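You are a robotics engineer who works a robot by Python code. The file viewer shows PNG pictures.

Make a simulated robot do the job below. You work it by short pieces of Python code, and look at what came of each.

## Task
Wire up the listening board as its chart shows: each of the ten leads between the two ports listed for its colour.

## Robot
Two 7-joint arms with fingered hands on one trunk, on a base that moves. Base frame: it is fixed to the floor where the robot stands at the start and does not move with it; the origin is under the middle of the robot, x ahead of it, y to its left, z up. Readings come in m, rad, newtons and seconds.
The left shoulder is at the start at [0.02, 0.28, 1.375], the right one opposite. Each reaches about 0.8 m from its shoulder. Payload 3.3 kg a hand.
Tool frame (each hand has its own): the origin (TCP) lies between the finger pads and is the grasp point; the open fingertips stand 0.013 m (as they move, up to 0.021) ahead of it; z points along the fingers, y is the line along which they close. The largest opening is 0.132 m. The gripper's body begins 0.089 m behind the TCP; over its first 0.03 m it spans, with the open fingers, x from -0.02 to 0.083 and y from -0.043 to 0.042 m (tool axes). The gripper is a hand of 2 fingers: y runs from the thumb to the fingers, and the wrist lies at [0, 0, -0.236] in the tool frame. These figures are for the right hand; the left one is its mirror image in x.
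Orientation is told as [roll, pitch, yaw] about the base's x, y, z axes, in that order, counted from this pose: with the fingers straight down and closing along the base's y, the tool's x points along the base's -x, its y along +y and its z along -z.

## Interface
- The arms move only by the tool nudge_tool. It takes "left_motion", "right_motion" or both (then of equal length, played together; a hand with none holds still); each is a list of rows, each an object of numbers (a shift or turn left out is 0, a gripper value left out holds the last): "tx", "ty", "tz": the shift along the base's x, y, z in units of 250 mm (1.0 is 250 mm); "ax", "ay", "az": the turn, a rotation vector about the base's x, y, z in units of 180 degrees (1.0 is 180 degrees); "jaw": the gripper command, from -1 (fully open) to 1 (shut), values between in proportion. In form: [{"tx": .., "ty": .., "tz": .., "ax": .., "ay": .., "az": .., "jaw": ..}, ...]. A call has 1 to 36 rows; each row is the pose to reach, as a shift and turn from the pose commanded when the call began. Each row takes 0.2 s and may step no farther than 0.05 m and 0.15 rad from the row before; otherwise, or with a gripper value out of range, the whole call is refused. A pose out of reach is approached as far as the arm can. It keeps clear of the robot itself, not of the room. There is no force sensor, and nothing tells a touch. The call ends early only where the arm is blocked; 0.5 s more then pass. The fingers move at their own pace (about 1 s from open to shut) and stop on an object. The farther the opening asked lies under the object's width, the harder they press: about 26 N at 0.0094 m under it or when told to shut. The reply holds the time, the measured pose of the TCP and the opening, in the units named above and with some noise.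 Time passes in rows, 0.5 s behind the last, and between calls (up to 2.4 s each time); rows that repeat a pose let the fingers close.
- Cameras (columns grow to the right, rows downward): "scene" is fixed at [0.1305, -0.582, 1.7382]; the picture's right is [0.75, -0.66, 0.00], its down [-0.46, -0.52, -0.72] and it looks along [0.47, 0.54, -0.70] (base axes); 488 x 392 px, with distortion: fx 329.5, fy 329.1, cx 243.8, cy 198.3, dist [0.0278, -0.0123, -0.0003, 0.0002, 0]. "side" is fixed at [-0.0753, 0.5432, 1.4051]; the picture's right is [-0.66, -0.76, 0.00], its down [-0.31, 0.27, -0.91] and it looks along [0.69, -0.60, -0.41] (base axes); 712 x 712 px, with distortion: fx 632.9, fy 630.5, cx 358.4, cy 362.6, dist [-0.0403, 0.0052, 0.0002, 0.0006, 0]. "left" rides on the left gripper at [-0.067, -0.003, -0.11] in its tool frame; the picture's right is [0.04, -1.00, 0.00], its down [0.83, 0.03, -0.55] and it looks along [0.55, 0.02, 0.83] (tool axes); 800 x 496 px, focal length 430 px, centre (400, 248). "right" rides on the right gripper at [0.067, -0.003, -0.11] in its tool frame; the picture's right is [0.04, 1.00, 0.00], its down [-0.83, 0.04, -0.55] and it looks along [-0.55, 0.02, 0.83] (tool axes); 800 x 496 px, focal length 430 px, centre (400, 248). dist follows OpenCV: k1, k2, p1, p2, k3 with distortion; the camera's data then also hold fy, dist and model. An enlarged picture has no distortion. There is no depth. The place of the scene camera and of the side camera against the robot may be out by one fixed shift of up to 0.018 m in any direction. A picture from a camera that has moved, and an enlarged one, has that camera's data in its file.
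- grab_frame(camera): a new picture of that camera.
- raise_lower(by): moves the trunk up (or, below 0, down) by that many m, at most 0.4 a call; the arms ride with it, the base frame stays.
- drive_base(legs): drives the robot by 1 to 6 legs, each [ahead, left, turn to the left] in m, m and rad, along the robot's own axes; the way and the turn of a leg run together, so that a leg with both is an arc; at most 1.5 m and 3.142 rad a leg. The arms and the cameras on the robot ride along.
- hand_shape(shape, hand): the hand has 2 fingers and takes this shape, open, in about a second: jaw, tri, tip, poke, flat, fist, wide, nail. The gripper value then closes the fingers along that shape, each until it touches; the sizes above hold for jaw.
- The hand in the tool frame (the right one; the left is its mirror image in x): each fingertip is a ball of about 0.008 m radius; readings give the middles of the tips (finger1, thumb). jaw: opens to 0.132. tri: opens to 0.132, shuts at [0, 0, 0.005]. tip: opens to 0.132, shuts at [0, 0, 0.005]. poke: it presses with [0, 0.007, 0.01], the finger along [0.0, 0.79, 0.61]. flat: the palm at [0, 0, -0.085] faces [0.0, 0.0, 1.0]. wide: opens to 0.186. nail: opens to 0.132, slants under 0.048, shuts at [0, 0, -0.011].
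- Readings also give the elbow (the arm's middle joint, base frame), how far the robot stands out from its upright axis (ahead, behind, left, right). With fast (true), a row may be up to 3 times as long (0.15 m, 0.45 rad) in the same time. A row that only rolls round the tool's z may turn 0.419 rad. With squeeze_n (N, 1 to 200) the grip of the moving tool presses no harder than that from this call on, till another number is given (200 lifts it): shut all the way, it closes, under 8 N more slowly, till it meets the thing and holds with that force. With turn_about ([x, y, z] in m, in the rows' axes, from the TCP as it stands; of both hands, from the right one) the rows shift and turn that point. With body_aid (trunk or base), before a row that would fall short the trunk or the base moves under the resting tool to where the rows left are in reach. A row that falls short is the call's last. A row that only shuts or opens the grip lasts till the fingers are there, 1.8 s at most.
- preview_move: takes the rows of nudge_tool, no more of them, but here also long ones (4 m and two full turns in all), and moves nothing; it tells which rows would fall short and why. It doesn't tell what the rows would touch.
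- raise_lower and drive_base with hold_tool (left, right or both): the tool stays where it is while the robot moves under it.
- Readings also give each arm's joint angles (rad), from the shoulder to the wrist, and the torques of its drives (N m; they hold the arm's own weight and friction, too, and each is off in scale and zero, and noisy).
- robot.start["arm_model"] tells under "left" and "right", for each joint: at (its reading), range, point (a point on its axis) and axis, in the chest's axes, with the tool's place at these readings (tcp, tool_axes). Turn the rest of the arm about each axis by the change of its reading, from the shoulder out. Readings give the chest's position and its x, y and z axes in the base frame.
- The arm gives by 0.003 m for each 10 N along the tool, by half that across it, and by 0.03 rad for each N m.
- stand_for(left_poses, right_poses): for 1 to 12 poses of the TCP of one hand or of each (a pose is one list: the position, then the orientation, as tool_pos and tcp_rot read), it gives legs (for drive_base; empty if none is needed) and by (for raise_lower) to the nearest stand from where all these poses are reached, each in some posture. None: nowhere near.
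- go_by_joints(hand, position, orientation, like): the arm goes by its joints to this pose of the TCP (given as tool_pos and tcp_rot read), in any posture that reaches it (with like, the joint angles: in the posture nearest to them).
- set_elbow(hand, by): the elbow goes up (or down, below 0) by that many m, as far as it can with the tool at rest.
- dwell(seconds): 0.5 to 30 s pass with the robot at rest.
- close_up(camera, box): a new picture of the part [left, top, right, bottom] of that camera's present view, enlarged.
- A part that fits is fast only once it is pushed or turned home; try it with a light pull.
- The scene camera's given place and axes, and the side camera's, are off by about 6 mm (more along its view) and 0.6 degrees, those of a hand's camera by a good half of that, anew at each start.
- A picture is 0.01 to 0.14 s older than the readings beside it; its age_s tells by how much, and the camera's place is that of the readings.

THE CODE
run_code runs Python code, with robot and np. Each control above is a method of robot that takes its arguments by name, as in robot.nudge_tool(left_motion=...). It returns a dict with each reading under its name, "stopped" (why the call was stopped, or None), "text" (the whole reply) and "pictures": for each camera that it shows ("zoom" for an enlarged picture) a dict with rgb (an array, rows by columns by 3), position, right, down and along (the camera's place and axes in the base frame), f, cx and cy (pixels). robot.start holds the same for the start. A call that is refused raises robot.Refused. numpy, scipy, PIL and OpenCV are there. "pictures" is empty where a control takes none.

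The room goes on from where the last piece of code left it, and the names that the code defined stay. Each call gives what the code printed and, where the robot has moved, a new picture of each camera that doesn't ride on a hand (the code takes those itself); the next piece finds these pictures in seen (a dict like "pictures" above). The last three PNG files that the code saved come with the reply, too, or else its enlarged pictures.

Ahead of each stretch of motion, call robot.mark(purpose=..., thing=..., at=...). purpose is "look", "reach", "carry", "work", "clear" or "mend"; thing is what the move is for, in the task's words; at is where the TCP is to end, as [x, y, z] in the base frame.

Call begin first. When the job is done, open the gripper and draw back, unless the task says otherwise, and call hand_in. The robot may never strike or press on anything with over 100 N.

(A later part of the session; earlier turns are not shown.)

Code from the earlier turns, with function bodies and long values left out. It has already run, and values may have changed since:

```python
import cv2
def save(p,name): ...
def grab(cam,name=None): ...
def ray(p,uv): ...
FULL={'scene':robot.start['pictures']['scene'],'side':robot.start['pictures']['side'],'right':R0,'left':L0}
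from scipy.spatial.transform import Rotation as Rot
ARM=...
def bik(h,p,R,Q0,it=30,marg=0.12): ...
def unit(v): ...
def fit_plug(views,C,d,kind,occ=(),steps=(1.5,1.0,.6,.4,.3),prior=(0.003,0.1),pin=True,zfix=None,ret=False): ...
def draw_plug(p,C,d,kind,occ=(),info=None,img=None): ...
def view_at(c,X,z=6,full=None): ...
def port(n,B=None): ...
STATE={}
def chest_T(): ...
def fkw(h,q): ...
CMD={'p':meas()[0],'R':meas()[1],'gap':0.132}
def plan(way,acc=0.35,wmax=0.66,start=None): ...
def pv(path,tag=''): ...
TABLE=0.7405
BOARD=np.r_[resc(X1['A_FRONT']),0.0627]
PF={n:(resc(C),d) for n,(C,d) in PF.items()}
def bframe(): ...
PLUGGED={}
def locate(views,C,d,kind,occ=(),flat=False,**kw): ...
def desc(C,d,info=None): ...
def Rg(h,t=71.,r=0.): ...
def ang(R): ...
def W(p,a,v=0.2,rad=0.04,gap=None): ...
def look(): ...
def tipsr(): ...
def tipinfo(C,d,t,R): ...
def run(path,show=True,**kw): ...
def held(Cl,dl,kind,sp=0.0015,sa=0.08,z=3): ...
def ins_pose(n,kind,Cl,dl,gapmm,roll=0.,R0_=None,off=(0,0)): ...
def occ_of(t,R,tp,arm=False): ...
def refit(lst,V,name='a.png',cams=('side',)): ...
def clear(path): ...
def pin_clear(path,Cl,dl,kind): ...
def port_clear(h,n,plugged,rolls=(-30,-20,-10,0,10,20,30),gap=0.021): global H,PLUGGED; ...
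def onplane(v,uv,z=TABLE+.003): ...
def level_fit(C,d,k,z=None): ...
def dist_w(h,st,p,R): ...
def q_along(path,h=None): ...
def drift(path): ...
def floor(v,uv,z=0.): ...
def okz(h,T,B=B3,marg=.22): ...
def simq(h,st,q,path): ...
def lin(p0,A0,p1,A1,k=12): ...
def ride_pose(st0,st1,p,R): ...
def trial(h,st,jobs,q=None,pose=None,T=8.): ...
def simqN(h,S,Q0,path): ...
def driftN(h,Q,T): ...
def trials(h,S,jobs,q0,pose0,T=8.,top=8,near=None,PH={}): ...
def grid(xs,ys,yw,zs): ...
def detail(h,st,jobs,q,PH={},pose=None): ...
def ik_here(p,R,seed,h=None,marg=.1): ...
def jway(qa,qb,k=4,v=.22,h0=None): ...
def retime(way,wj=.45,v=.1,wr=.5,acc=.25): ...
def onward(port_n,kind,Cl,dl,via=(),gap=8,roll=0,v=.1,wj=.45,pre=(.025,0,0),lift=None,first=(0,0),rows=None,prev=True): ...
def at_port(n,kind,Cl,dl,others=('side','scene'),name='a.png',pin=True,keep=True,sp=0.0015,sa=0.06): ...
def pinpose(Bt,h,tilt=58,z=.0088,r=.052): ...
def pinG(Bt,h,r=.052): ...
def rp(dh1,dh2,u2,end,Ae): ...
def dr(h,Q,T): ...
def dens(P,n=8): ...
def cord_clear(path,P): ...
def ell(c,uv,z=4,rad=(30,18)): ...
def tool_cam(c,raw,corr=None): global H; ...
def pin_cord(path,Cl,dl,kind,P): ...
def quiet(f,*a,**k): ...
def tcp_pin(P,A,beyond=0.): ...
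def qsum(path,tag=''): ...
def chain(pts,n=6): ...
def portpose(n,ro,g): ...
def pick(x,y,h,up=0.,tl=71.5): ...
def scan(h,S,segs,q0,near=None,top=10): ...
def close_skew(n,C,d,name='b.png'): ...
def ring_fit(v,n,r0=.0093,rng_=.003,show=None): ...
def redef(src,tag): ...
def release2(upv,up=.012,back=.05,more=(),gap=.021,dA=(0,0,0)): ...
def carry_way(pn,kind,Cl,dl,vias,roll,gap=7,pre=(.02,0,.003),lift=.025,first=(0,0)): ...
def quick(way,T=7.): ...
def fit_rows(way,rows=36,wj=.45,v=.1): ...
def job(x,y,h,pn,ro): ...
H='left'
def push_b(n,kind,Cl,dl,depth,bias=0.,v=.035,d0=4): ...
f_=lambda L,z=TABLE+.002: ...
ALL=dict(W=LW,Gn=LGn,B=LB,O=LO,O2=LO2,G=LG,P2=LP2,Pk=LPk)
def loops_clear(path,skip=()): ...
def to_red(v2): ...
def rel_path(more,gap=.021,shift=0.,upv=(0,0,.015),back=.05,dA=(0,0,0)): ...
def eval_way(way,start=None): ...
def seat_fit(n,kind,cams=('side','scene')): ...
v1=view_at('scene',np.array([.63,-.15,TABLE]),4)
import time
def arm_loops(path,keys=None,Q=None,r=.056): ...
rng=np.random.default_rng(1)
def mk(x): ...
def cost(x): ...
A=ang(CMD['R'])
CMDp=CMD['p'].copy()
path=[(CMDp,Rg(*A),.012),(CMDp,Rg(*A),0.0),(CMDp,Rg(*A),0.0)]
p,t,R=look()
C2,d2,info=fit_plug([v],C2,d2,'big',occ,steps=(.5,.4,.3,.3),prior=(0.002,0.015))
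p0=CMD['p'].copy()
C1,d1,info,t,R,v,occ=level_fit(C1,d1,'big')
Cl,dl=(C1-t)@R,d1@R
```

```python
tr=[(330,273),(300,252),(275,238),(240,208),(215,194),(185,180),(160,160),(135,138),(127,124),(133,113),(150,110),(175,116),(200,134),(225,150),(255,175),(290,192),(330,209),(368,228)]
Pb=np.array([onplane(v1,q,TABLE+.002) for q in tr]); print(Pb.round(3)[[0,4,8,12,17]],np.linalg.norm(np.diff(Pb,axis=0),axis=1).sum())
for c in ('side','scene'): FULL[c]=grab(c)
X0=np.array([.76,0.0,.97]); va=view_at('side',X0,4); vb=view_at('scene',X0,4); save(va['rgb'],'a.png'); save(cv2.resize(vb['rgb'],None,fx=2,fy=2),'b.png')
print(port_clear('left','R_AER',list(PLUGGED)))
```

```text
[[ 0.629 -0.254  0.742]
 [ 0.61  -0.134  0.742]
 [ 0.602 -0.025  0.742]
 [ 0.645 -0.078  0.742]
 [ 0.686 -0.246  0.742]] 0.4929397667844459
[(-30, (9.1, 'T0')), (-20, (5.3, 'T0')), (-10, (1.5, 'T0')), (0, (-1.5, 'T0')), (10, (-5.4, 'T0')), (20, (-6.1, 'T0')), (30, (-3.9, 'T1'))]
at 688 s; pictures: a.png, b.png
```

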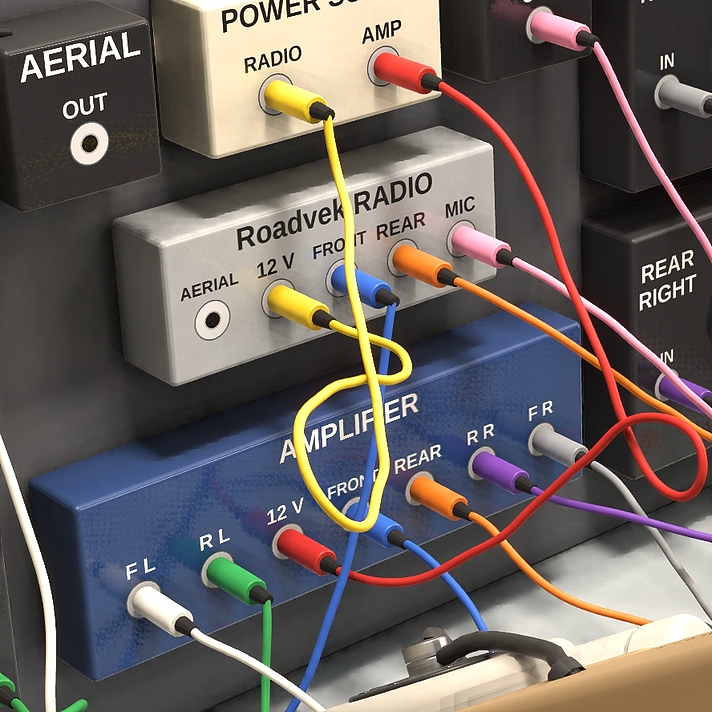

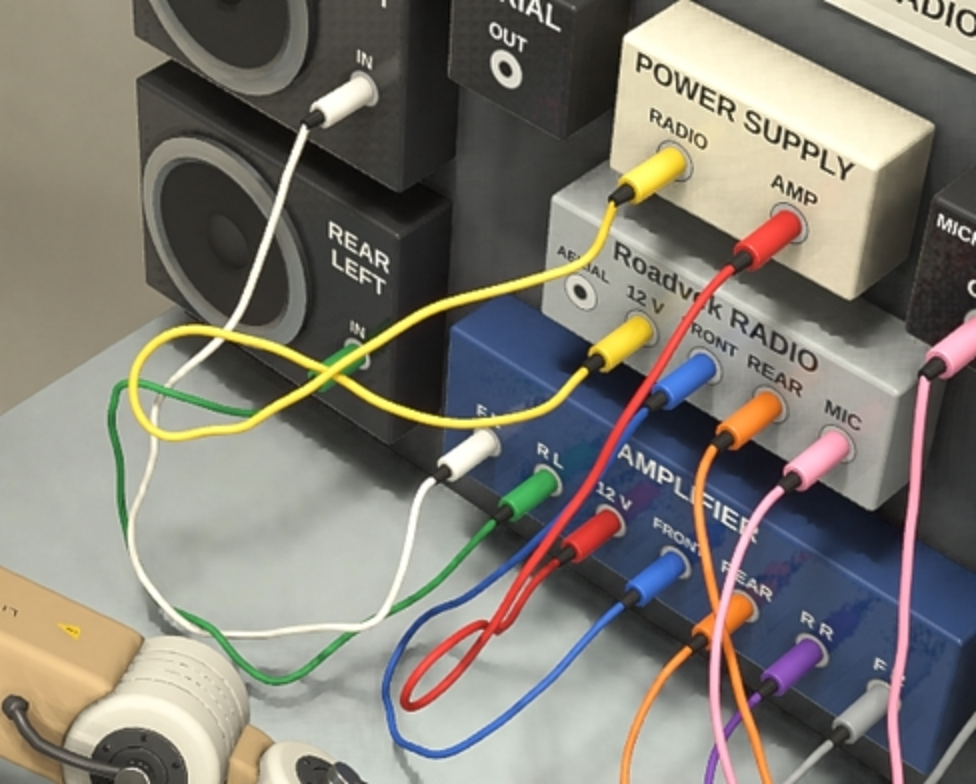

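```python
S1=[(329,118),(333,150),(342,185),(347,230),(351,270),(358,310),(368,360),(376,410),(379,460),(378,500),(372,522),(360,529),(340,522),(318,498),(303,460),(300,425),(310,402),(335,386),(365,380),(392,379),(405,372),(404,355),(388,342),(360,333),(330,323)]
S2=np.array([(615,198),(606,232),(588,262),(540,277),(490,292),(440,307),(390,335),(335,370),(290,400),(250,422),(210,432),(170,436),(142,422),(133,390),(143,355),(170,334),(205,330),(250,341),(300,360),(350,385),(400,411),(450,423),(510,421),(550,405),(588,367)])/2
# monotone matching along both traces
def dens2(P,n=300):
    P=np.array(P,float); s=np.r_[0,np.cumsum(np.linalg.norm(np.diff(P,axis=0),axis=1))]; u=np.linspace(0,s[-1],n); return np.c_[np.interp(u,s,P[:,0]),np.interp(u,s,P[:,1])]
def tri_dtw(v1,P1,v2,P2,n=150):
    A=dens2(P1,n); B=dens2(P2,n); r1=[ray(v1,q) for q in A]; r2=[ray(v2,q) for q in B]; o1,o2=r1[0][0],r2[0][0]; D1=np.array([r[1] for r in r1]); D2=np.array([r[1] for r in r2])
    N=np.cross(D1[:,None],D2[None]); Cst=np.abs(N@(o2-o1))/np.linalg.norm(N,axis=2)+.0005; T=np.full((n+1,n+1),1e9); T[0,0]=0
    for i in range(n):
        for j in range(n): T[i+1,j+1]=Cst[i,j]+min(T[i,j],T[i,j+1],T[i+1,j])
    i=j=n; out=[]
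    while i>0 and j>0:
        ab=np.linalg.lstsq(np.c_[D1[i-1],-D2[j-1]],o2-o1,rcond=None)[0]; out.append(np.r_[(o1+ab[0]*D1[i-1]+o2+ab[1]*D2[j-1])/2,Cst[i-1,j-1]-.0005]); k=np.argmin([T[i-1,j-1],T[i-1,j],T[i,j-1]]); i-=k!=2; j-=k!=1
    return np.array(out[::-1])
Yl=tri_dtw(va,S1,vb,S2); print(Yl[::8].round(3)); ALL['Y']=Yl[::4,:3]; print(port('R_AER'),port('AER'))
```

```text
[[ 0.806 -0.022  1.062  0.002]
 [ 0.801 -0.021  1.044  0.   ]
 [ 0.786 -0.014  1.031  0.001]
 [ 0.764 -0.002  1.026  0.   ]
 [ 0.743  0.011  1.02   0.001]
 [ 0.723  0.021  1.01   0.001]
 [ 0.708  0.029  1.     0.001]
 [ 0.691  0.037  0.989  0.001]
 [ 0.679  0.045  0.979  0.001]
 [ 0.661  0.056  0.97   0.   ]
 [ 0.641  0.072  0.965  0.   ]
 [ 0.637  0.087  0.969  0.001]
 [ 0.642  0.096  0.983  0.001]
 [ 0.65   0.096  0.995  0.001]
 [ 0.667  0.084  1.003  0.   ]
 [ 0.68   0.062  1.003  0.   ]
 [ 0.695  0.043  0.994  0.   ]
 [ 0.708  0.022  0.984  0.   ]
 [ 0.721  0.002  0.977  0.   ]
 [ 0.743 -0.013  0.97   0.   ]
 [ 0.768 -0.023  0.968  0.001]
 [ 0.794 -0.019  0.966  0.   ]]
[0.842 0.022 0.967] [0.838 0.075 1.063]
at 688 s; pictures: none, as the robot has not moved
```

```python
print(np.array(ALL['W']).round(3)); print(port('S_FL'))
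b,M=bframe(); Cl=np.array([.0015,-.002,.0055]); dl=unit(np.array([-.401,.016,.916]))
def end_pose(roll,gap):
    R0=Rot.from_rotvec(np.radians(roll)*M[0]).as_matrix()@Rg(np.degrees(BOARD[3]),71,0); return ins_pose('R_AER','big',Cl,dl,gap,R0_=R0)
pe,Re=end_pose(-18,10); Ae=ang(Re); print(pe,Ae)
t0_,A0=CMD['p'].copy(),ang(CMD['R'])
lo=np.array([.56,-.28,.90,-75,70,-15,  .50,-.26,1.22,-75,70,-35,  .50,-.07,1.22,-70,60,-35,  .58,.09,1.08,-50,60,-30,  -30,65,-25])
hi=np.array([.61,-.20,1.0,-50,100,15,  .56,-.19,1.25,-25,125,35,  .56,-.01,1.24,-10,125,35,  .66,.15,1.14,-10,100,20,  -15,85,5])
def mk(x):
    return [W(t0_+[0,0,.008],A0,rad=.003),W(t0_+[-.004,0,.03],A0,rad=.02),W(x[0:3],x[3:6],rad=.06),W(x[6:9],x[9:12],rad=.05),W(x[12:15],x[15:18],rad=.05),W(x[18:21],x[21:24],rad=.05),W(pe+[-.015,.09,.02],x[24:27],rad=.03),W(pe+[-.008,.015,.003],Ae+[-3,0,0],rad=.01),W(pe,Ae)]
def cost(x):
    way=mk(x); path=plan([dict(w,v=.25) for w in way],acc=5); Q=q_along(path); lo_,hi_=ARM[H]['rng'].T
    e=max(np.linalg.norm(fkw(H,q)[0]-y[0]) for q,y in zip(Q[1::2],path[::2])); m=np.minimum(Q-lo_,hi_-Q)[3:].min(); tr=np.linalg.norm(np.diff(Q,axis=0)*[1,1,1,1,.7,.8,.3],axis=1).sum()
    path=[(y[0],y[1],.013) for y in path]; cr=cord_clear(path[::2],ALL['R'])[0]; cw=cord_clear(path[-14::2],ALL['W'])[0]; al=arm_loops(path,('R','W'),Q[::2]); ca=min([v[0] for v in al.values()]+[40]); s6=np.abs(Q[:,5]).max()
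    c=tr+e*500+max(0,.2-m)*10+max(0,15-cr)*.2+max(0,10-cw)*.2+max(0,10-ca)*.2+max(0,s6-1.35)*8
    return c,(round(tr,2),round(e*1000,1),round(m,2),round(s6,2),cr,cw,ca,len(path),Q[-1].round(2))
t0=time.time(); pop=[]
while time.time()-t0<25: x=lo+rng.random(len(lo))*(hi-lo); pop.append((*cost(x),x))
pop.sort(key=lambda z:z[0]); print(len(pop))
while time.time()-t0<55:
    x=np.clip(pop[rng.integers(3)][2]+rng.normal(size=len(lo))*(hi-lo)*.15*(rng.random(len(lo))<.5),lo,hi); pop.append((*cost(x),x)); pop.sort(key=lambda z:z[0])
for z in pop[:3]: print(round(z[0],2),z[1],z[2].round(2))
```

```text
[[0.795 0.157 1.007]
 [0.775 0.157 0.962]
 [0.749 0.16  0.913]
 [0.722 0.175 0.884]
 [0.709 0.177 0.86 ]
 [0.7   0.17  0.83 ]
 [0.692 0.15  0.79 ]
 [0.691 0.12  0.771]
 [0.706 0.096 0.778]
 [0.716 0.068 0.797]
 [0.729 0.044 0.809]
 [0.742 0.039 0.814]
 [0.759 0.046 0.825]
 [0.779 0.059 0.835]
 [0.801 0.067 0.841]]
[0.833 0.16  1.01 ]
[0.782 0.021 0.969] [  2.57   66.656 -18.035]
44
7.82 (np.float64(6.05), np.float64(0.1), np.float64(0.03), np.float64(1.28), 17.9, 21.3, 16.6, 25, array([ 0.65,  0.63, -0.37,  1.94, -0.3 , -1.28,  2.95])) [  0.6   -0.26   0.99 -70.14 100.     3.     0.54  -0.21   1.22 -64.74 125.    31.79   0.51  -0.07   1.22 -70.   100.41  35.     0.63   0.11   1.1  -44.76  93.43  11.27 -16.82  77.2    5.  ]
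7.92 (np.float64(6.1), np.float64(0.2), np.float64(0.03), np.float64(1.28), 15.7, 18.8, 13.5, 25, array([ 0.65,  0.63, -0.37,  1.94, -0.29, -1.28,  2.94])) [  0.59  -0.28   0.94 -73.96  89.37 -13.3    0.54  -0.22   1.22 -73.5  112.69  35.     0.52  -0.05   1.22 -70.   107.49  22.01   0.64   0.11   1.11 -33.93 100.    11.79 -15.    74.08   4.14]
7.93 (np.float64(6.12), np.float64(0.2), np.float64(0.03), np.float64(1.28), 17.8, 21.3, 17.5, 25, array([ 0.65,  0.63, -0.37,  1.94, -0.3 , -1.28,  2.95])) [  0.59  -0.27   0.99 -70.14 100.     2.08   0.54  -0.2    1.22 -64.74 115.09  31.79   0.51  -0.07   1.22 -70.   100.41  35.     0.63   0.12   1.1  -43.81  90.79  11.27 -16.82  77.2    5.  ]
at 688 s; pictures: none, as the robot has not moved
```

```python
def family(p,R,n=300,seed=0):
    c,Rc=chest_T(); r=np.random.default_rng(seed); lo_,hi_=ARM[H]['rng'].T; q0=lo_+r.random((n,7))*(hi_-lo_); q0[:,0]=r.uniform(-.3,1.8,n); q0[:,1]=r.uniform(-.3,1.4,n); q0[:,2]=r.uniform(-2,1,n)
    q,e=bik(H,np.repeat(((p-c)@Rc)[None],n,0),np.repeat((Rc.T@R)[None],n,0),q0,marg=0.03); ok=np.array([np.linalg.norm(fkw(H,x)[0]-p)<.001 and Rot.from_matrix(fkw(H,x)[1]@R.T).magnitude()<.01 for x in q]); q=q[ok]; return q[np.argsort(q[:,6])]
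for ro,g in ((-18,10),(-18,-30),(-12,-30)):
    F=family(*end_pose(ro,g)); print(ro,g,len(F))
    for q in F[::max(1,len(F)//10)]: print('   ',q.round(2),fkw(H,q)[2][3].round(2))
```

```text
-18 10 260
    [ 0.76  0.74 -0.49  1.93 -0.55 -1.26 -2.97] [0.44 0.25 0.97]
    [ 0.91  0.83 -0.67  1.92 -0.72 -1.22 -2.67] [0.45 0.26 1.  ]
    [ 1.2   0.92 -1.05  1.91 -0.82 -1.15 -2.33] [0.46 0.27 1.05]
    [ 1.59  0.94 -1.57  1.9  -0.83 -1.07 -2.03] [0.47 0.27 1.12]
    [ 2.22  0.62 -2.53  1.92 -0.64 -0.9  -1.47] [0.47 0.2  1.24]
    [ 0.68 -0.31  0.22  1.9   0.83 -1.07  0.87] [ 0.37 -0.01  0.91]
    [ 0.61 -0.07 -0.01  1.91  0.83 -1.15  1.19] [0.38 0.05 0.89]
    [ 0.56  0.22 -0.21  1.92  0.61 -1.25  1.74] [0.39 0.13 0.88]
    [ 0.57  0.46 -0.3   1.94  0.16 -1.29  2.37] [0.4  0.19 0.9 ]
    [ 0.65  0.63 -0.37  1.94 -0.28 -1.28  2.92] [0.42 0.23 0.93]
-18 -30 261
    [ 0.9   0.77 -0.65  1.74 -0.47 -1.13 -2.97] [0.45 0.25 0.99]
    [ 0.97  0.81 -0.74  1.74 -0.51 -1.11 -2.87] [0.46 0.26 1.01]
    [ 1.22  0.9  -1.09  1.73 -0.6  -1.05 -2.56] [0.47 0.27 1.05]
    [ 1.63  0.91 -1.66  1.73 -0.62 -0.96 -2.2 ] [0.48 0.26 1.12]
    [ 2.17  0.62 -2.53  1.74 -0.5  -0.8  -1.63] [0.48 0.2  1.23]
    [ 0.8  -0.34  0.4   1.73  0.62 -1.    0.94] [ 0.38 -0.02  0.93]
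    [ 0.71 -0.17  0.21  1.73  0.59 -1.06  1.21] [0.39 0.02 0.91]
    [ 0.65  0.04  0.02  1.74  0.46 -1.13  1.6 ] [0.4  0.08 0.9 ]
    [ 0.64  0.37 -0.2   1.76  0.08 -1.19  2.31] [0.42 0.17 0.91]
    [ 0.71  0.56 -0.35  1.76 -0.2  -1.18  2.77] [0.43 0.21 0.94]
    [ 0.76  0.64 -0.43  1.75 -0.31 -1.17  2.97] [0.44 0.23 0.95]
-12 -30 262
    [ 0.97  0.77 -0.71  1.73 -0.54 -1.18 -2.97] [0.46 0.24 1.  ]
    [ 1.04  0.8  -0.8   1.72 -0.6  -1.16 -2.86] [0.46 0.25 1.02]
    [ 1.32  0.87 -1.18  1.71 -0.71 -1.08 -2.51] [0.48 0.26 1.07]
    [ 1.78  0.84 -1.83  1.71 -0.74 -0.94 -2.08] [0.49 0.24 1.15]
    [ 2.16  0.58 -2.5   1.72 -0.61 -0.79 -1.64] [0.48 0.19 1.23]
    [ 0.8  -0.31  0.32  1.7   0.74 -0.96  0.82] [ 0.39 -0.02  0.93]
    [ 0.72 -0.12  0.09  1.71  0.72 -1.06  1.12] [0.4  0.03 0.91]
    [ 0.67  0.15 -0.15  1.72  0.57 -1.17  1.6 ] [0.41 0.1  0.9 ]
    [ 0.69  0.44 -0.32  1.75  0.15 -1.23  2.28] [0.43 0.18 0.92]
    [ 0.78  0.62 -0.46  1.74 -0.24 -1.23  2.82] [0.44 0.22 0.95]
    [ 0.82  0.67 -0.52  1.74 -0.34 -1.22  2.97] [0.45 0.23 0.97]
at 688 s; pictures: none, as the robot has not moved
```

```python
x0=pop[0][2].copy()
for tl,rl,h2 in ((110,20,-65),(105,15,-70),(110,10,-60),(100,20,-65),(100,0,-60)):
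    x=x0.copy(); x[0:6]=[.595,-.265,.97,-73,88,4]; x[6:12]=[.54,-.215,1.225,h2,tl,rl]; x[12:18]=[.515,-.06,1.225,-66,tl-5,rl+5]
    way=mk(x); p1=retime(way[:4],wj=.45,v=.14); Q=qsum(p1); print(tl,rl,cost(x),drift(p1)[:2])
    full=retime(way,wj=.45,v=.14); print('   full',len(full),drift(full))
```

```text
23 err 0.4 min [ 0.98  0.45 -1.44  1.15 -0.23 -0.42  2.52] max [ 1.24  0.84 -1.03  2.27  0.07  0.25  2.59] end [ 1.24  0.84 -1.03  2.27  0.02 -0.42  2.59]
110 20 (np.float64(7.957603246012683), (np.float64(6.07), np.float64(0.4), np.float64(0.03), np.float64(1.28), 16.1, 20.7, 12.8, 25, array([ 0.65,  0.63, -0.37,  1.94, -0.3 , -1.28,  2.95]))) (0.034, 0.111)
   full 77 (0.057, 0.256, array([ 0.65,  0.64, -0.37,  1.94, -0.32, -1.28,  2.97]))
 23 err 0.4 min [ 0.98  0.45 -1.44  1.15 -0.23 -0.37  2.52] max [ 1.32  0.87 -1.01  2.26  0.01  0.25  2.83] end [ 1.32  0.87 -1.01  2.26 -0.12 -0.37  2.83]
105 15 (np.float64(11.665581116102082), (np.float64(6.8), np.float64(6.3), np.float64(0.03), np.float64(1.28), 16.1, 20.7, 12.8, 25, array([ 0.65,  0.63, -0.37,  1.94, -0.3 , -1.28,  2.95]))) (0.024, 0.108)
   full 146 (-0.084, 0.066, array([ 0.65,  0.64, -0.37,  1.94, -0.32, -1.28,  2.97]))
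 23 err 0.4 min [ 0.97  0.45 -1.44  1.15 -0.23 -0.68  2.52] max [ 1.19  0.77 -1.02  2.35  0.12  0.25  2.59] end [ 1.19  0.75 -1.02  2.35  0.11 -0.68  2.59]
110 10 (np.float64(11.627780041140895), (np.float64(6.36), np.float64(7.1), np.float64(0.03), np.float64(1.28), 16.1, 20.7, 12.8, 25, array([ 0.65,  0.63, -0.37,  1.94, -0.3 , -1.28,  2.95]))) (0.032, 0.131)
   full 93 (0.018, 0.287, array([ 0.65,  0.64, -0.37,  1.94, -0.32, -1.28,  2.97]))
 23 err 0.4 min [ 0.98  0.45 -1.44  1.15 -0.32 -0.55  2.52] max [ 1.47  0.87 -1.03  2.31  0.    0.25  2.93] end [ 1.47  0.87 -1.03  2.31 -0.32 -0.55  2.93]
100 20 (np.float64(16.566105255474465), (np.float64(9.91), np.float64(9.9), np.float64(0.03), np.float64(1.28), 16.1, 20.7, 12.8, 25, array([ 0.65,  0.63, -0.37,  1.94, -0.3 , -1.28,  2.95]))) (0.024, 0.121)
   full 87 (-0.227, 0.392, array([ 0.57,  0.47, -0.3 ,  1.94,  0.13, -1.29,  2.41]))
 46 err 11.1 min [ 0.84 -0.1  -1.44  1.15 -1.44 -0.87  2.52] max [1.24 0.79 0.08 2.34 0.01 0.25 2.97] end [ 0.91 -0.1   0.08  2.34 -1.44 -0.87  2.97]
100 0 (np.float64(31.039998693049895), (np.float64(7.37), np.float64(43.9), np.float64(0.03), np.float64(1.29), 16.1, 20.7, 12.8, 25, array([ 0.57,  0.45, -0.3 ,  1.94,  0.18, -1.29,  2.34]))) (-0.038, 0.17)
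   full 91 (-0.127, 0.313, array([ 0.57,  0.48, -0.3 ,  1.94,  0.13, -1.29,  2.41]))
at 688 s; pictures: none, as the robot has not moved
```

```python
x=x0.copy(); x[0:6]=[.595,-.265,.97,-73,88,4]; x[6:12]=[.54,-.215,1.225,-65,110,20]
way=mk(x)[:4]; path=retime(way,wj=.33,v=.11); qsum(path); print(drift(path),clear(path[2:]),loops_clear(path),arm_loops(path)); 
if len(path)<=36 and pv(path):
    run(path)
    for c in ('side','scene'): FULL[c]=grab(c)
    Cl1,dl1,t,R,im=held(Cl,dl,'big'); print(Cl1,dl1,STATE[H+'_fingertips']); save(im,'b.png')
    va=view_at('side',np.array([.63,-.22,.80]),4); vb=view_at('scene',np.array([.63,-.22,.78]),4); save(np.hstack([va['rgb'],cv2.resize(vb['rgb'],(886,712))]),'a.png')
```

```text
29 err 0.5 min [ 0.98  0.45 -1.44  1.15 -0.23 -0.42  2.52] max [ 1.24  0.84 -1.03  2.27  0.07  0.25  2.59] end [ 1.24  0.84 -1.03  2.27  0.02 -0.42  2.59]
(0.026, 0.085, array([ 1.24,  0.84, -1.03,  2.27,  0.02, -0.42,  2.59])) {'board': (182.3, 'F1', 0), 'table': (28.5, 'T0', 0), 'plugs': (153.3, 'F1', 'A_FR', 2)} {'P2': (20.9, 'F1', 0), 'R': (16.1, 'wrist', 4)} {'R': (12.5, 8, 8)}
 29 every row is in reach
t 694.0 rows 29 at [ 0.54  -0.214  1.225] [-65.1 109.6  20.1] err [-0.3  0.8 -0.3] gap 0.012 q [ 1.28  0.86 -1.06  2.3   0.03 -0.44  2.61]
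C [ 0.543 -0.224  1.226] head -84.3 pitch 42.5 inl [102]/[102] med [0.022] {0: 0.01, 1: 0.0, 2: -0.01, 3: 0.02, 4: -0.0, 5: 0.0}
tip along -5.0 radial 11.9 up 6.8; tip along -4.0 radial 12.7 up -1.2; 
[ 0.003 -0.001  0.009] [-0.443  0.003  0.897] [[0.0007, 0.0096, 0.0027], [0.0005, -0.0132, 0.0038]]
at 697 s; pictures: scene, side, b.png, a.png
```

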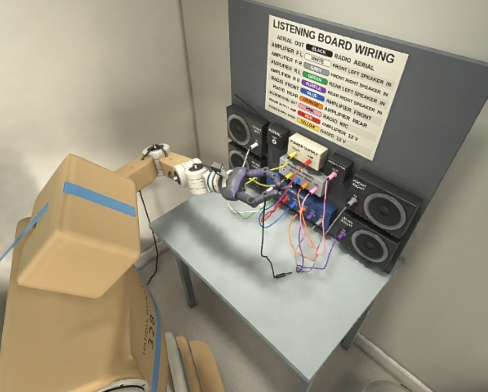

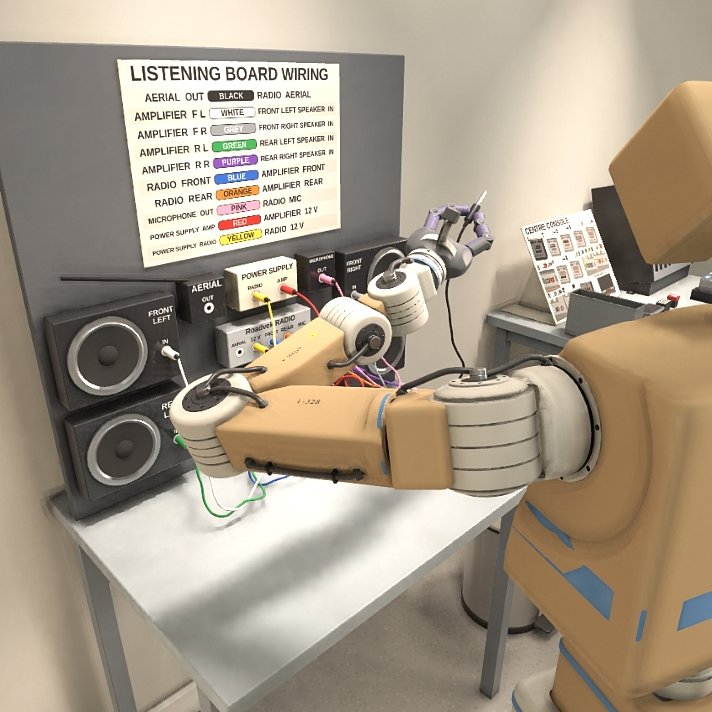

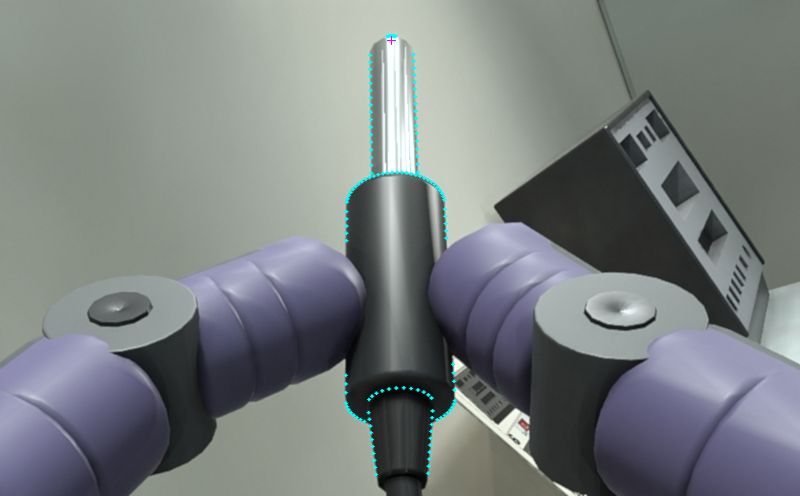

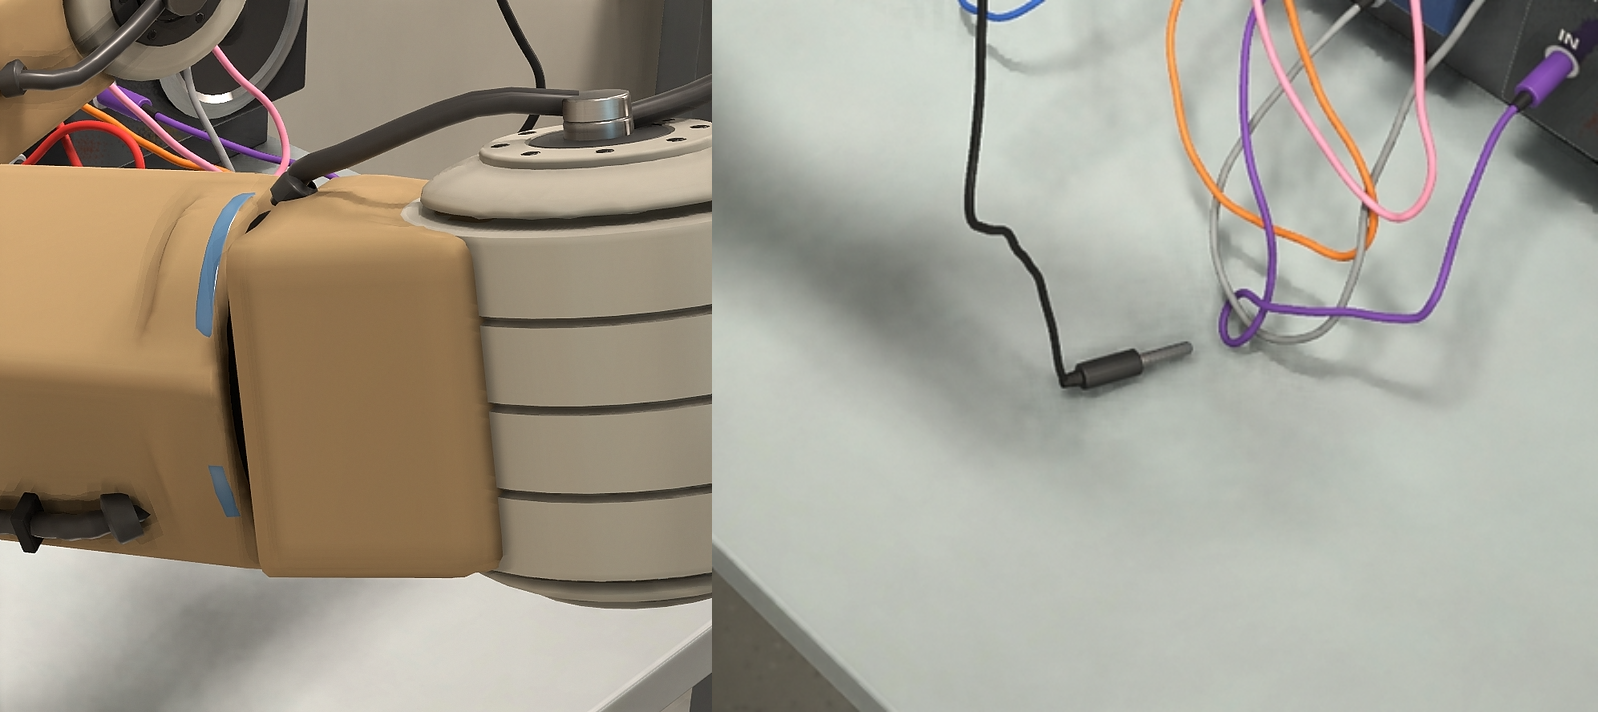

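```python
refit([('black2',((1113-712)/886*488,368/712*392),((1190-712)/886*488,347/712*392))],vb,cams=('scene',),name='a.png')
Cl=np.array([.002,-.0012,.0072]); dl=unit(np.array([-.43,.005,.903]))
pe,Re=end_pose(-18,11); Ae=ang(Re); print(pe,Ae); J2=PF['black2'][0]-.025*PF['black2'][1]
lo=np.array([.52,-.07,1.16,-70,80,-10,  .58,.09,1.07,-55,65,-20,  -30,65,-25])
hi=np.array([.58,.02,1.20,-35,115,35,  .66,.15,1.12,-20,100,20,  -15,85,8])
def mk(x):
    return [W(x[0:3],x[3:6],rad=.06),W(x[6:9],x[9:12],rad=.05),W(pe+[-.015,.09,.02],x[12:15],rad=.03),W(pe+[-.008,.015,.003],Ae+[-3,0,0],rad=.01),W(pe,Ae)]
t0=time.time(); pop=[]
while time.time()-t0<20: x=lo+rng.random(len(lo))*(hi-lo); pop.append((*cost(x),x))
pop.sort(key=lambda z:z[0]); print(len(pop))
while time.time()-t0<50:
    x=np.clip(pop[rng.integers(3)][2]+rng.normal(size=len(lo))*(hi-lo)*.15*(rng.random(len(lo))<.5),lo,hi); pop.append((*cost(x),x)); pop.sort(key=lambda z:z[0])
for z in pop[:3]: print(round(z[0],2),z[1],z[2].round(2))
```

```text
black2 C [ 0.626 -0.196  0.746] head -24.9 pitch -0.1 inl [69]/[110] med [0.082] off face 0.228
[0.78  0.021 0.971] [  3.233  64.63  -18.016]
46
5.76 (np.float64(3.97), np.float64(0.2), np.float64(0.03), np.float64(1.33), 92.0, 18.6, 40, 14, array([ 0.65,  0.55, -0.25,  1.93, -0.47, -1.33,  2.97])) [  0.57  -0.05   1.17 -49.01 114.57  35.     0.66   0.11   1.11 -29.19  90.72  19.45 -15.    85.    -5.88]
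5.77 (np.float64(4.01), np.float64(0.1), np.float64(0.03), np.float64(1.33), 59.2, 23.7, 40, 15, array([ 0.65,  0.55, -0.25,  1.93, -0.47, -1.33,  2.97])) [  0.57  -0.06   1.17 -44.8  113.54  35.     0.66   0.12   1.12 -34.4   92.89  19.45 -18.36  85.    -0.77]
5.82 (np.float64(4.05), np.float64(0.1), np.float64(0.03), np.float64(1.33), 59.2, 27.1, 40, 15, array([ 0.65,  0.55, -0.25,  1.93, -0.46, -1.33,  2.97])) [  0.57  -0.06   1.16 -47.13 115.    35.     0.66   0.12   1.11 -29.19  92.89  19.45 -15.    85.     3.88]
at 697 s; pictures: a.png
```

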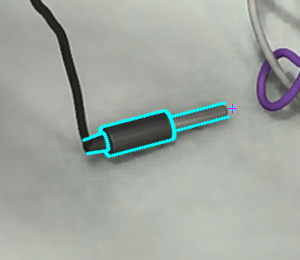

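```python
YD=dens(ALL['Y'])
def over_y(path):
    """how far (mm) the hanging cord's chord passes left/front of the yellow loop; <0: it sweeps through"""
    best=99
    P=np.array([p+R@(Cl-.025*dl) for p,R,g in path]); P=dens2_(P)
    for J in P:
        s=np.linspace(0,.6,25)[:,None]; X=J+(J2-J)*s-np.array([0,0,.03])*np.sin(np.pi*s)**.7
        best=min(best,np.linalg.norm(X[:,None]-YD[None,::3],axis=2).min()*1000)
    return round(best,1)
def dens2_(P,st=.008):
    s=np.r_[0,np.cumsum(np.linalg.norm(np.diff(P,axis=0),axis=1))]; u=np.arange(0,s[-1],st); return np.array([np.interp(u,s,P[:,j]) for j in range(3)]).T
lo=np.array([.52,-.05,1.10,-70,80,-10,  .60,.12,.99,-60,65,-20,  -30,65,-25, .07])
hi=np.array([.59,.06,1.19,-30,115,35,  .68,.20,1.08,-20,105,30,  -15,88,10, .11])
def mk(x):
    return [W(x[0:3],x[3:6],rad=.06),W(x[6:9],x[9:12],rad=.05),W(pe+[-.02,x[15],.012],x[12:15],rad=.03),W(pe+[-.008,.015,.003],Ae+[-3,0,0],rad=.01),W(pe,Ae)]
def cost2(x):
    c,i=cost(x); path=plan([dict(w,v=.2) for w in mk(x)[:3]],acc=5); o=over_y(path); pc=pin_cord(path,Cl,dl,'big',ALL['W'])[0]; fy=cord_clear([(y[0],y[1],.013) for y in path],ALL['Y'])[0]
    return c+max(0,15-o)*.15+max(0,10-pc)*.2+max(0,-fy)*.03,i+(o,pc,fy)
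t0=time.time(); pop2=[]
while time.time()-t0<20: x=lo+rng.random(len(lo))*(hi-lo); pop2.append((*cost2(x),x))
pop2.sort(key=lambda z:z[0]); print(len(pop2))
while time.time()-t0<55:
    x=np.clip(pop2[rng.integers(3)][2]+rng.normal(size=len(lo))*(hi-lo)*.15*(rng.random(len(lo))<.5),lo,hi); pop2.append((*cost2(x),x)); pop2.sort(key=lambda z:z[0])
for z in pop2[:3]: print(round(z[0],2),z[1],z[2].round(2))
```

```text
48
5.97 (np.float64(4.2), np.float64(0.1), np.float64(0.03), np.float64(1.33), 92.2, 14.8, 40, 16, array([ 0.65,  0.55, -0.25,  1.93, -0.47, -1.33,  2.97]), np.float64(18.0), 32.4, 3.9) [  0.59  -0.05   1.13 -57.52 102.08   7.57   0.65   0.19   0.99 -29.1   72.26  15.6  -15.11  87.4   -9.24   0.09]
5.98 (np.float64(4.22), np.float64(0.1), np.float64(0.03), np.float64(1.33), 90.3, 18.8, 40, 16, array([ 0.65,  0.55, -0.25,  1.93, -0.46, -1.33,  2.97]), np.float64(18.8), 33.6, 3.1) [  0.59  -0.03   1.12 -57.52 102.08   6.49   0.65   0.19   0.99 -29.1   72.26  20.88 -15.11  86.75  -2.61   0.09]
5.99 (np.float64(4.24), np.float64(0.1), np.float64(0.03), np.float64(1.33), 59.2, 18.7, 40, 15, array([ 0.65,  0.55, -0.25,  1.93, -0.47, -1.33,  2.97]), np.float64(19.5), 35.2, 0.4) [  0.59  -0.03   1.12 -57.52 102.08  14.77   0.65   0.19   0.99 -25.86  72.26  16.19 -15.51  80.48  -2.61   0.09]
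at 697 s; pictures: none, as the robot has not moved
```

```python
x=pop2[1][2].copy(); x[9:12]=[-29,76,14]; x[12:15]=[-15,80,-2]; print(cost2(x)); way=mk(x)
path=fit_rows(way[:3],rows=34,wj=.4,v=.12); qsum(path); print(drift(path),clear(path),loops_clear(path),arm_loops(path),pin_clear(path,Cl,dl,'big'),over_y(path))
full=retime(way,wj=.4,v=.12); print(len(full),drift(full))
if pv(path):
    run(path)
    for c in ('side','scene'): FULL[c]=grab(c)
    Cl1,dl1,t,R,im=held(Cl,dl,'big'); print(Cl1,dl1,STATE[H+'_fingertips']); save(np.vstack([im,FULL[H]['rgb']]),'b.png')
    X0=np.array([.72,.05,.95]); va=view_at('side',X0,3); vb=view_at('scene',np.array([.68,-.05,.88]),2.5); save(np.hstack([va['rgb'],cv2.resize(vb['rgb'],(886,712))]),'a.png')
```

```text
(np.float64(6.053626971515513), (np.float64(4.31), np.float64(0.1), np.float64(0.03), np.float64(1.33), 59.2, 16.6, 40, 15, array([ 0.65,  0.55, -0.25,  1.93, -0.47, -1.33,  2.97]), np.float64(18.7), 32.2, 4.8))
 34 err 0.4 min [ 0.65  0.86 -1.33  2.07  0.03 -0.68  2.59] max [ 1.28  1.96 -0.94  2.43  0.58 -0.05  2.97] end [ 0.66  1.4  -0.94  2.07  0.21 -0.68  2.97]
(0.138, 0.063, array([ 0.66,  1.4 , -0.94,  2.07,  0.21, -0.68,  2.97])) {'board': (55.9, 'F0', 33), 'table': (228.2, 'wrist', 33), 'plugs': (30.3, 'F0', 'S_FL', 33)} {'W': (12.7, 'F0', 33), 'Y': (4.8, 'palm', 33)} {'Y': (35.0, 8, 34)} (40.0, 33) 18.9
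64 (0.11, 0.104, array([ 0.65,  0.55, -0.25,  1.93, -0.46, -1.33,  2.97]))
 34 every row is in reach
t 705.2 rows 34 at [0.761 0.116 0.982] [-15.4  79.5  -1.9] err [ 1.2  0.9 -0.5] gap 0.0109 q [ 0.78  1.44 -1.06  2.09  0.2  -0.68  3.  ]
C [0.768 0.111 0.978] head -16.3 pitch 17.8 inl [88]/[100] med [0.046] {0: -0.01, 1: -0.02, 2: -0.01, 3: 0.05, 4: -0.01, 5: 0.1, 6: -0.02}
tip along -4.0 radial 12.1 up 4.7; tip along -3.4 radial 13.0 up 4.9; 
[ 0.003 -0.001  0.009] [-0.472 -0.026  0.881] [[0.0002, 0.0098, 0.0037], [0.0005, -0.0132, 0.0038]]
at 708 s; pictures: scene, side, b.png, a.png
```

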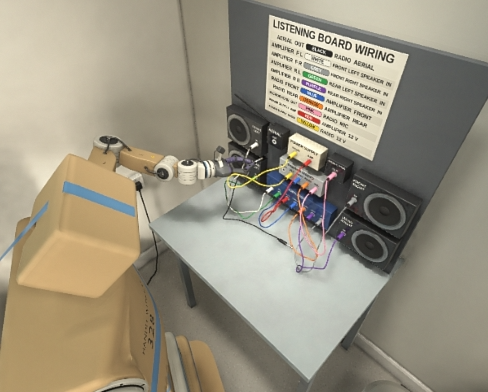

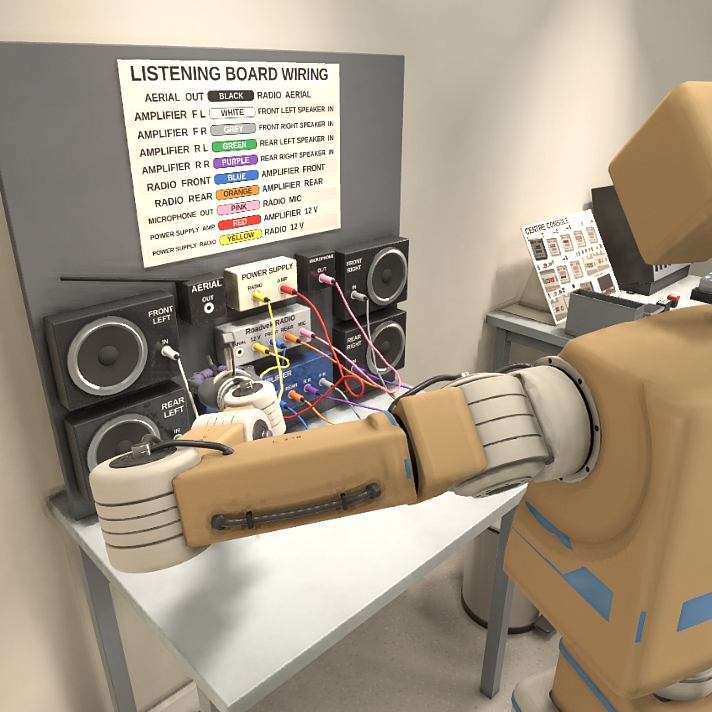

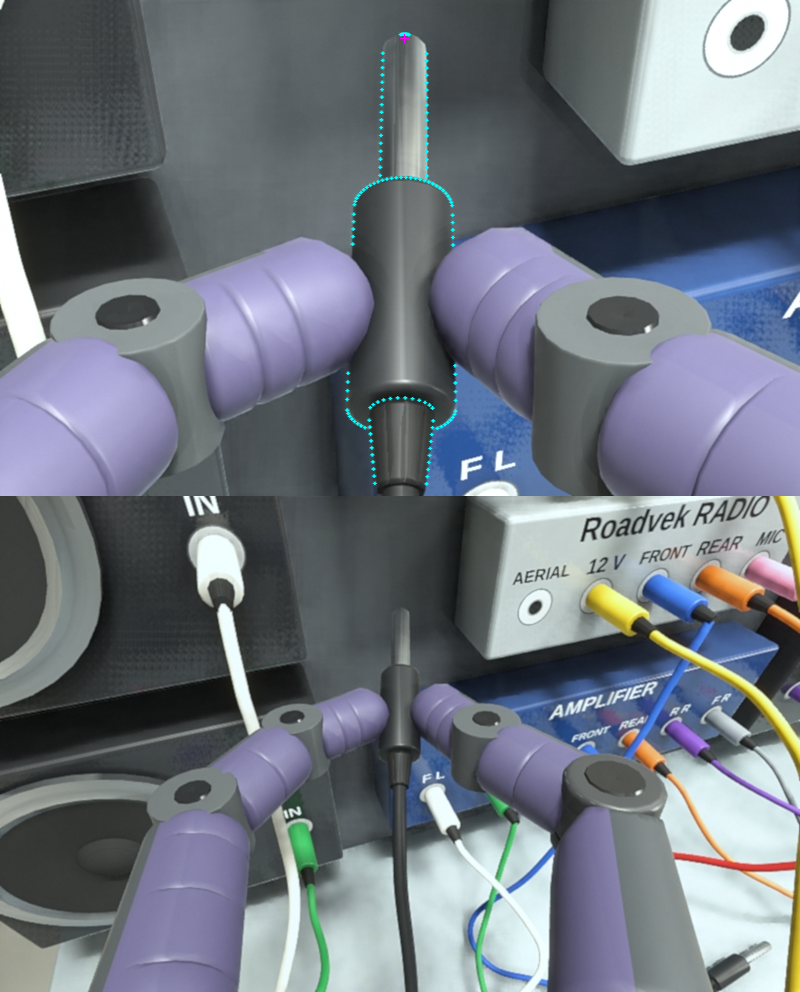

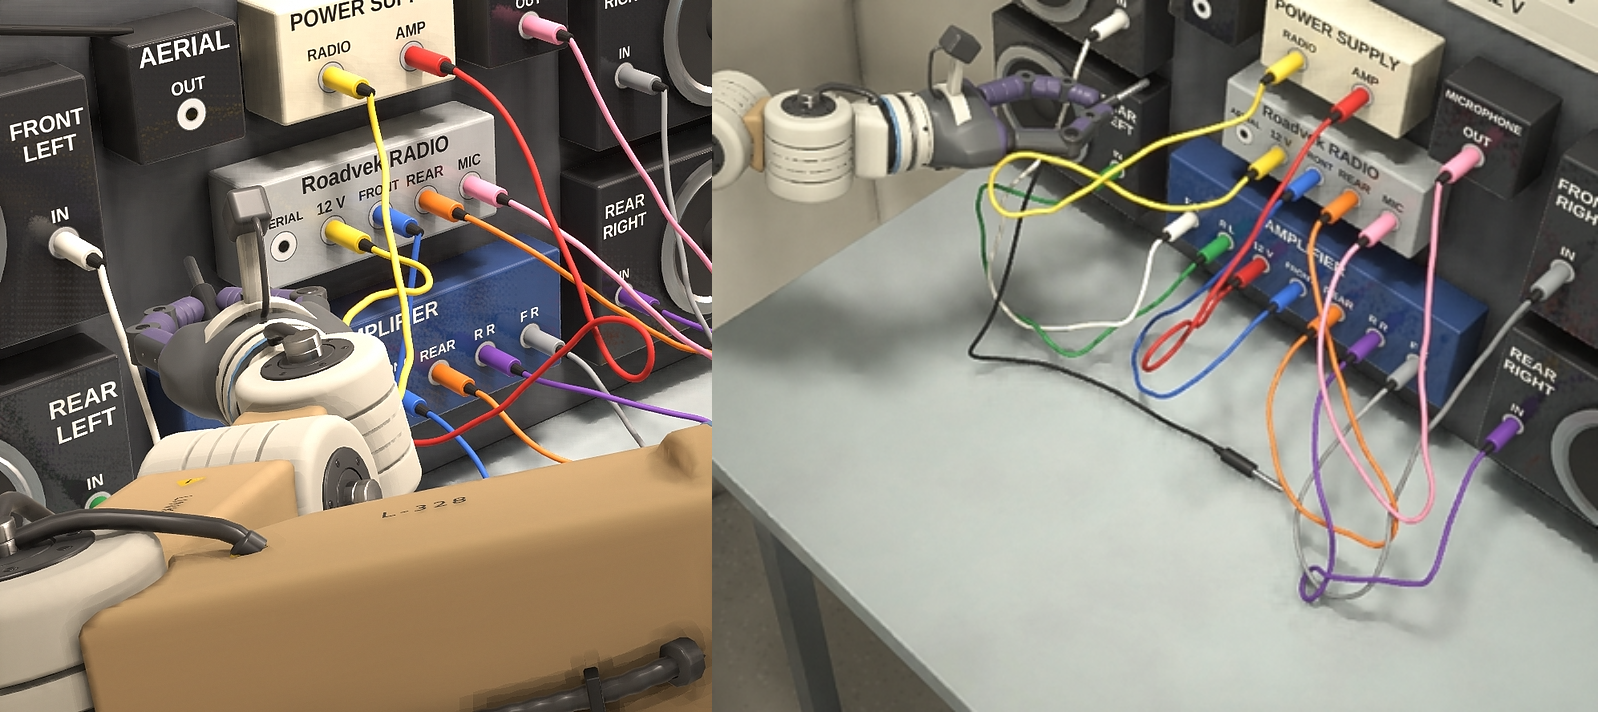

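```python
C,d,t2,R2,e1=at_port('R_AER','big',Cl1,dl1,others=('scene',),keep=False,name='a.png'); print((C-t2)@R2,d@R2)
```

```text
ports ['R_AER'] cam shift [ 0.3  0.5  0.1  0.  -0.   0.1] rms 0.0
hand only: gap 26.8 left 79.72 up 25.47 yaw -19.2 pitch 18.0 [87] [95]
joint:     gap 27.5 left 79.95 up 25.47 yaw -19.2 pitch 17.1 [82, 27] [91, 49] [0.037, 0.113] | others [(102, [27.4, 25.5, 17.3]), (102, [27.5, 25.5, 17.1])]
tip along -3.3 radial 12.1 up 3.6; tip along -3.0 radial 12.3 up 4.0; 
[ 0.002 -0.002  0.008] [-0.462 -0.015  0.887]
at 713 s; pictures: a.png
```

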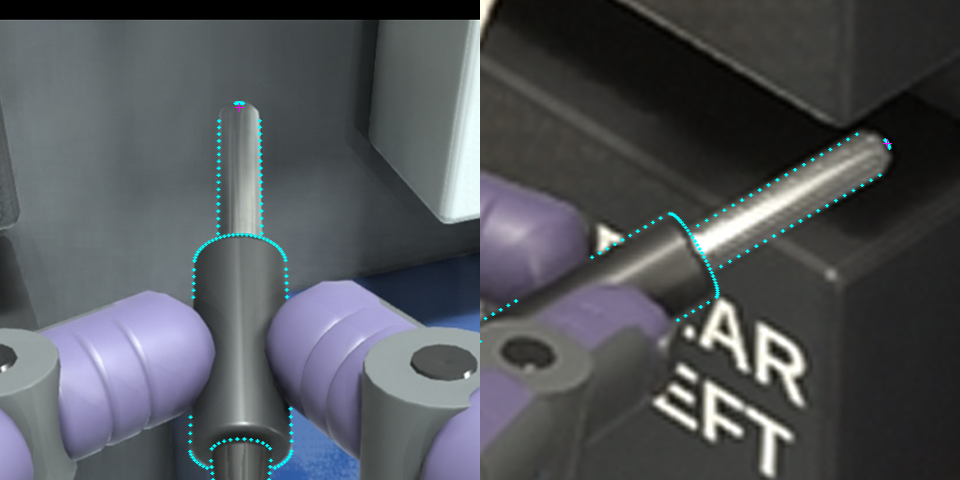

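```python
Cl,dl=(C-t2)@R2,d@R2; pe,Re=end_pose(-17,9); Ae=ang(Re); print(pe,Ae)
best=None
for tv,hv,rv in ((72,-6,-10),(66,-8,-6),(78,-4,-14),(70,-12,-16),(76,0,-5),(64,-12,-2)):
    way=[W(pe+[-.011,.04,.006],[hv,tv,rv],rad=.03),W(pe,Ae)]; path=retime(way,wj=.6,v=.08); dd=drift(path); print(tv,hv,rv,len(path),dd,clear(path)['plugs'],pin_clear(path,Cl,dl,'big'))
    if best is None or dd[0]<best[0]: best=(dd[0],path)
path=best[1]; qsum(path)
if pv(path):
    run(path)
    for c in ('side','scene'): FULL[c]=grab(c)
    C,d,t2,R2,e1=at_port('R_AER','big',Cl,dl,name='a.png'); save(FULL[H]['rgb'],'b.png')
```

```text
[0.781 0.021 0.972] [  4.431  62.222 -16.934]
72 -6 -10 16 (-0.014, 0.072, array([ 0.68,  0.47, -0.16,  1.9 , -0.6 , -1.39,  2.97])) (17.6, 'T0', 'R_12', 15) (5.8, 15)
66 -8 -6 22 (-0.048, 0.077, array([ 0.68,  0.46, -0.16,  1.9 , -0.6 , -1.39,  2.97])) (17.6, 'T0', 'R_12', 21) (5.8, 21)
78 -4 -14 15 (-0.049, 0.066, array([ 0.67,  0.46, -0.16,  1.9 , -0.54, -1.39,  2.91])) (17.6, 'T0', 'R_12', 14) (5.8, 14)
70 -12 -16 22 (-0.04, 0.089, array([ 0.68,  0.46, -0.16,  1.9 , -0.6 , -1.39,  2.97])) (17.6, 'T0', 'R_12', 21) (5.8, 21)
76 0 -5 16 (-0.06, 0.055, array([ 0.66,  0.45, -0.17,  1.91, -0.48, -1.39,  2.85])) (17.6, 'T0', 'R_12', 15) (5.8, 15)
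64 -12 -2 26 (-0.076, 0.083, array([ 0.68,  0.46, -0.16,  1.9 , -0.6 , -1.39,  2.97])) (17.6, 'T0', 'R_12', 25) (5.8, 25)
 26 err 0.3 min [ 0.36  0.36 -1.06  1.9  -1.3  -1.39  2.97] max [ 0.78  1.44  0.24  2.09  0.2  -0.68  3.  ] end [ 0.68  0.46 -0.16  1.9  -0.6  -1.39  2.97]
 26 every row is in reach
t 721.0 rows 26 at [0.783 0.022 0.972] [  4.2  62.1 -16.7] err [ 2.1  0.4 -0.3] gap 0.0 q [ 0.68  0.44 -0.11  1.92 -0.72 -1.4   3.03]
ports ['R_AER'] cam shift [ 0.2  0.1  0.2  0.  -0.1  0. ] rms 0.0
hand only: gap 5.2 left 2.12 up 7.41 yaw 3.0 pitch 10.6 [13] [16]
FEW INLIERS, gap 0.0
joint:     gap 4.9 left 1.74 up 7.17 yaw 2.9 pitch 11.0 [16, 3, 3] [18, 4, 14] [0.039, 0.065, 0.443] | others [(22, [4.8, 7.2, 11.4]), (21, [5.2, 7.5, 10.6])]
tip along -4.5 radial 8.1 up 4.1; tip along -4.5 radial 9.8 up 8.4;
at 724 s; pictures: scene, side, a.png, b.png
```

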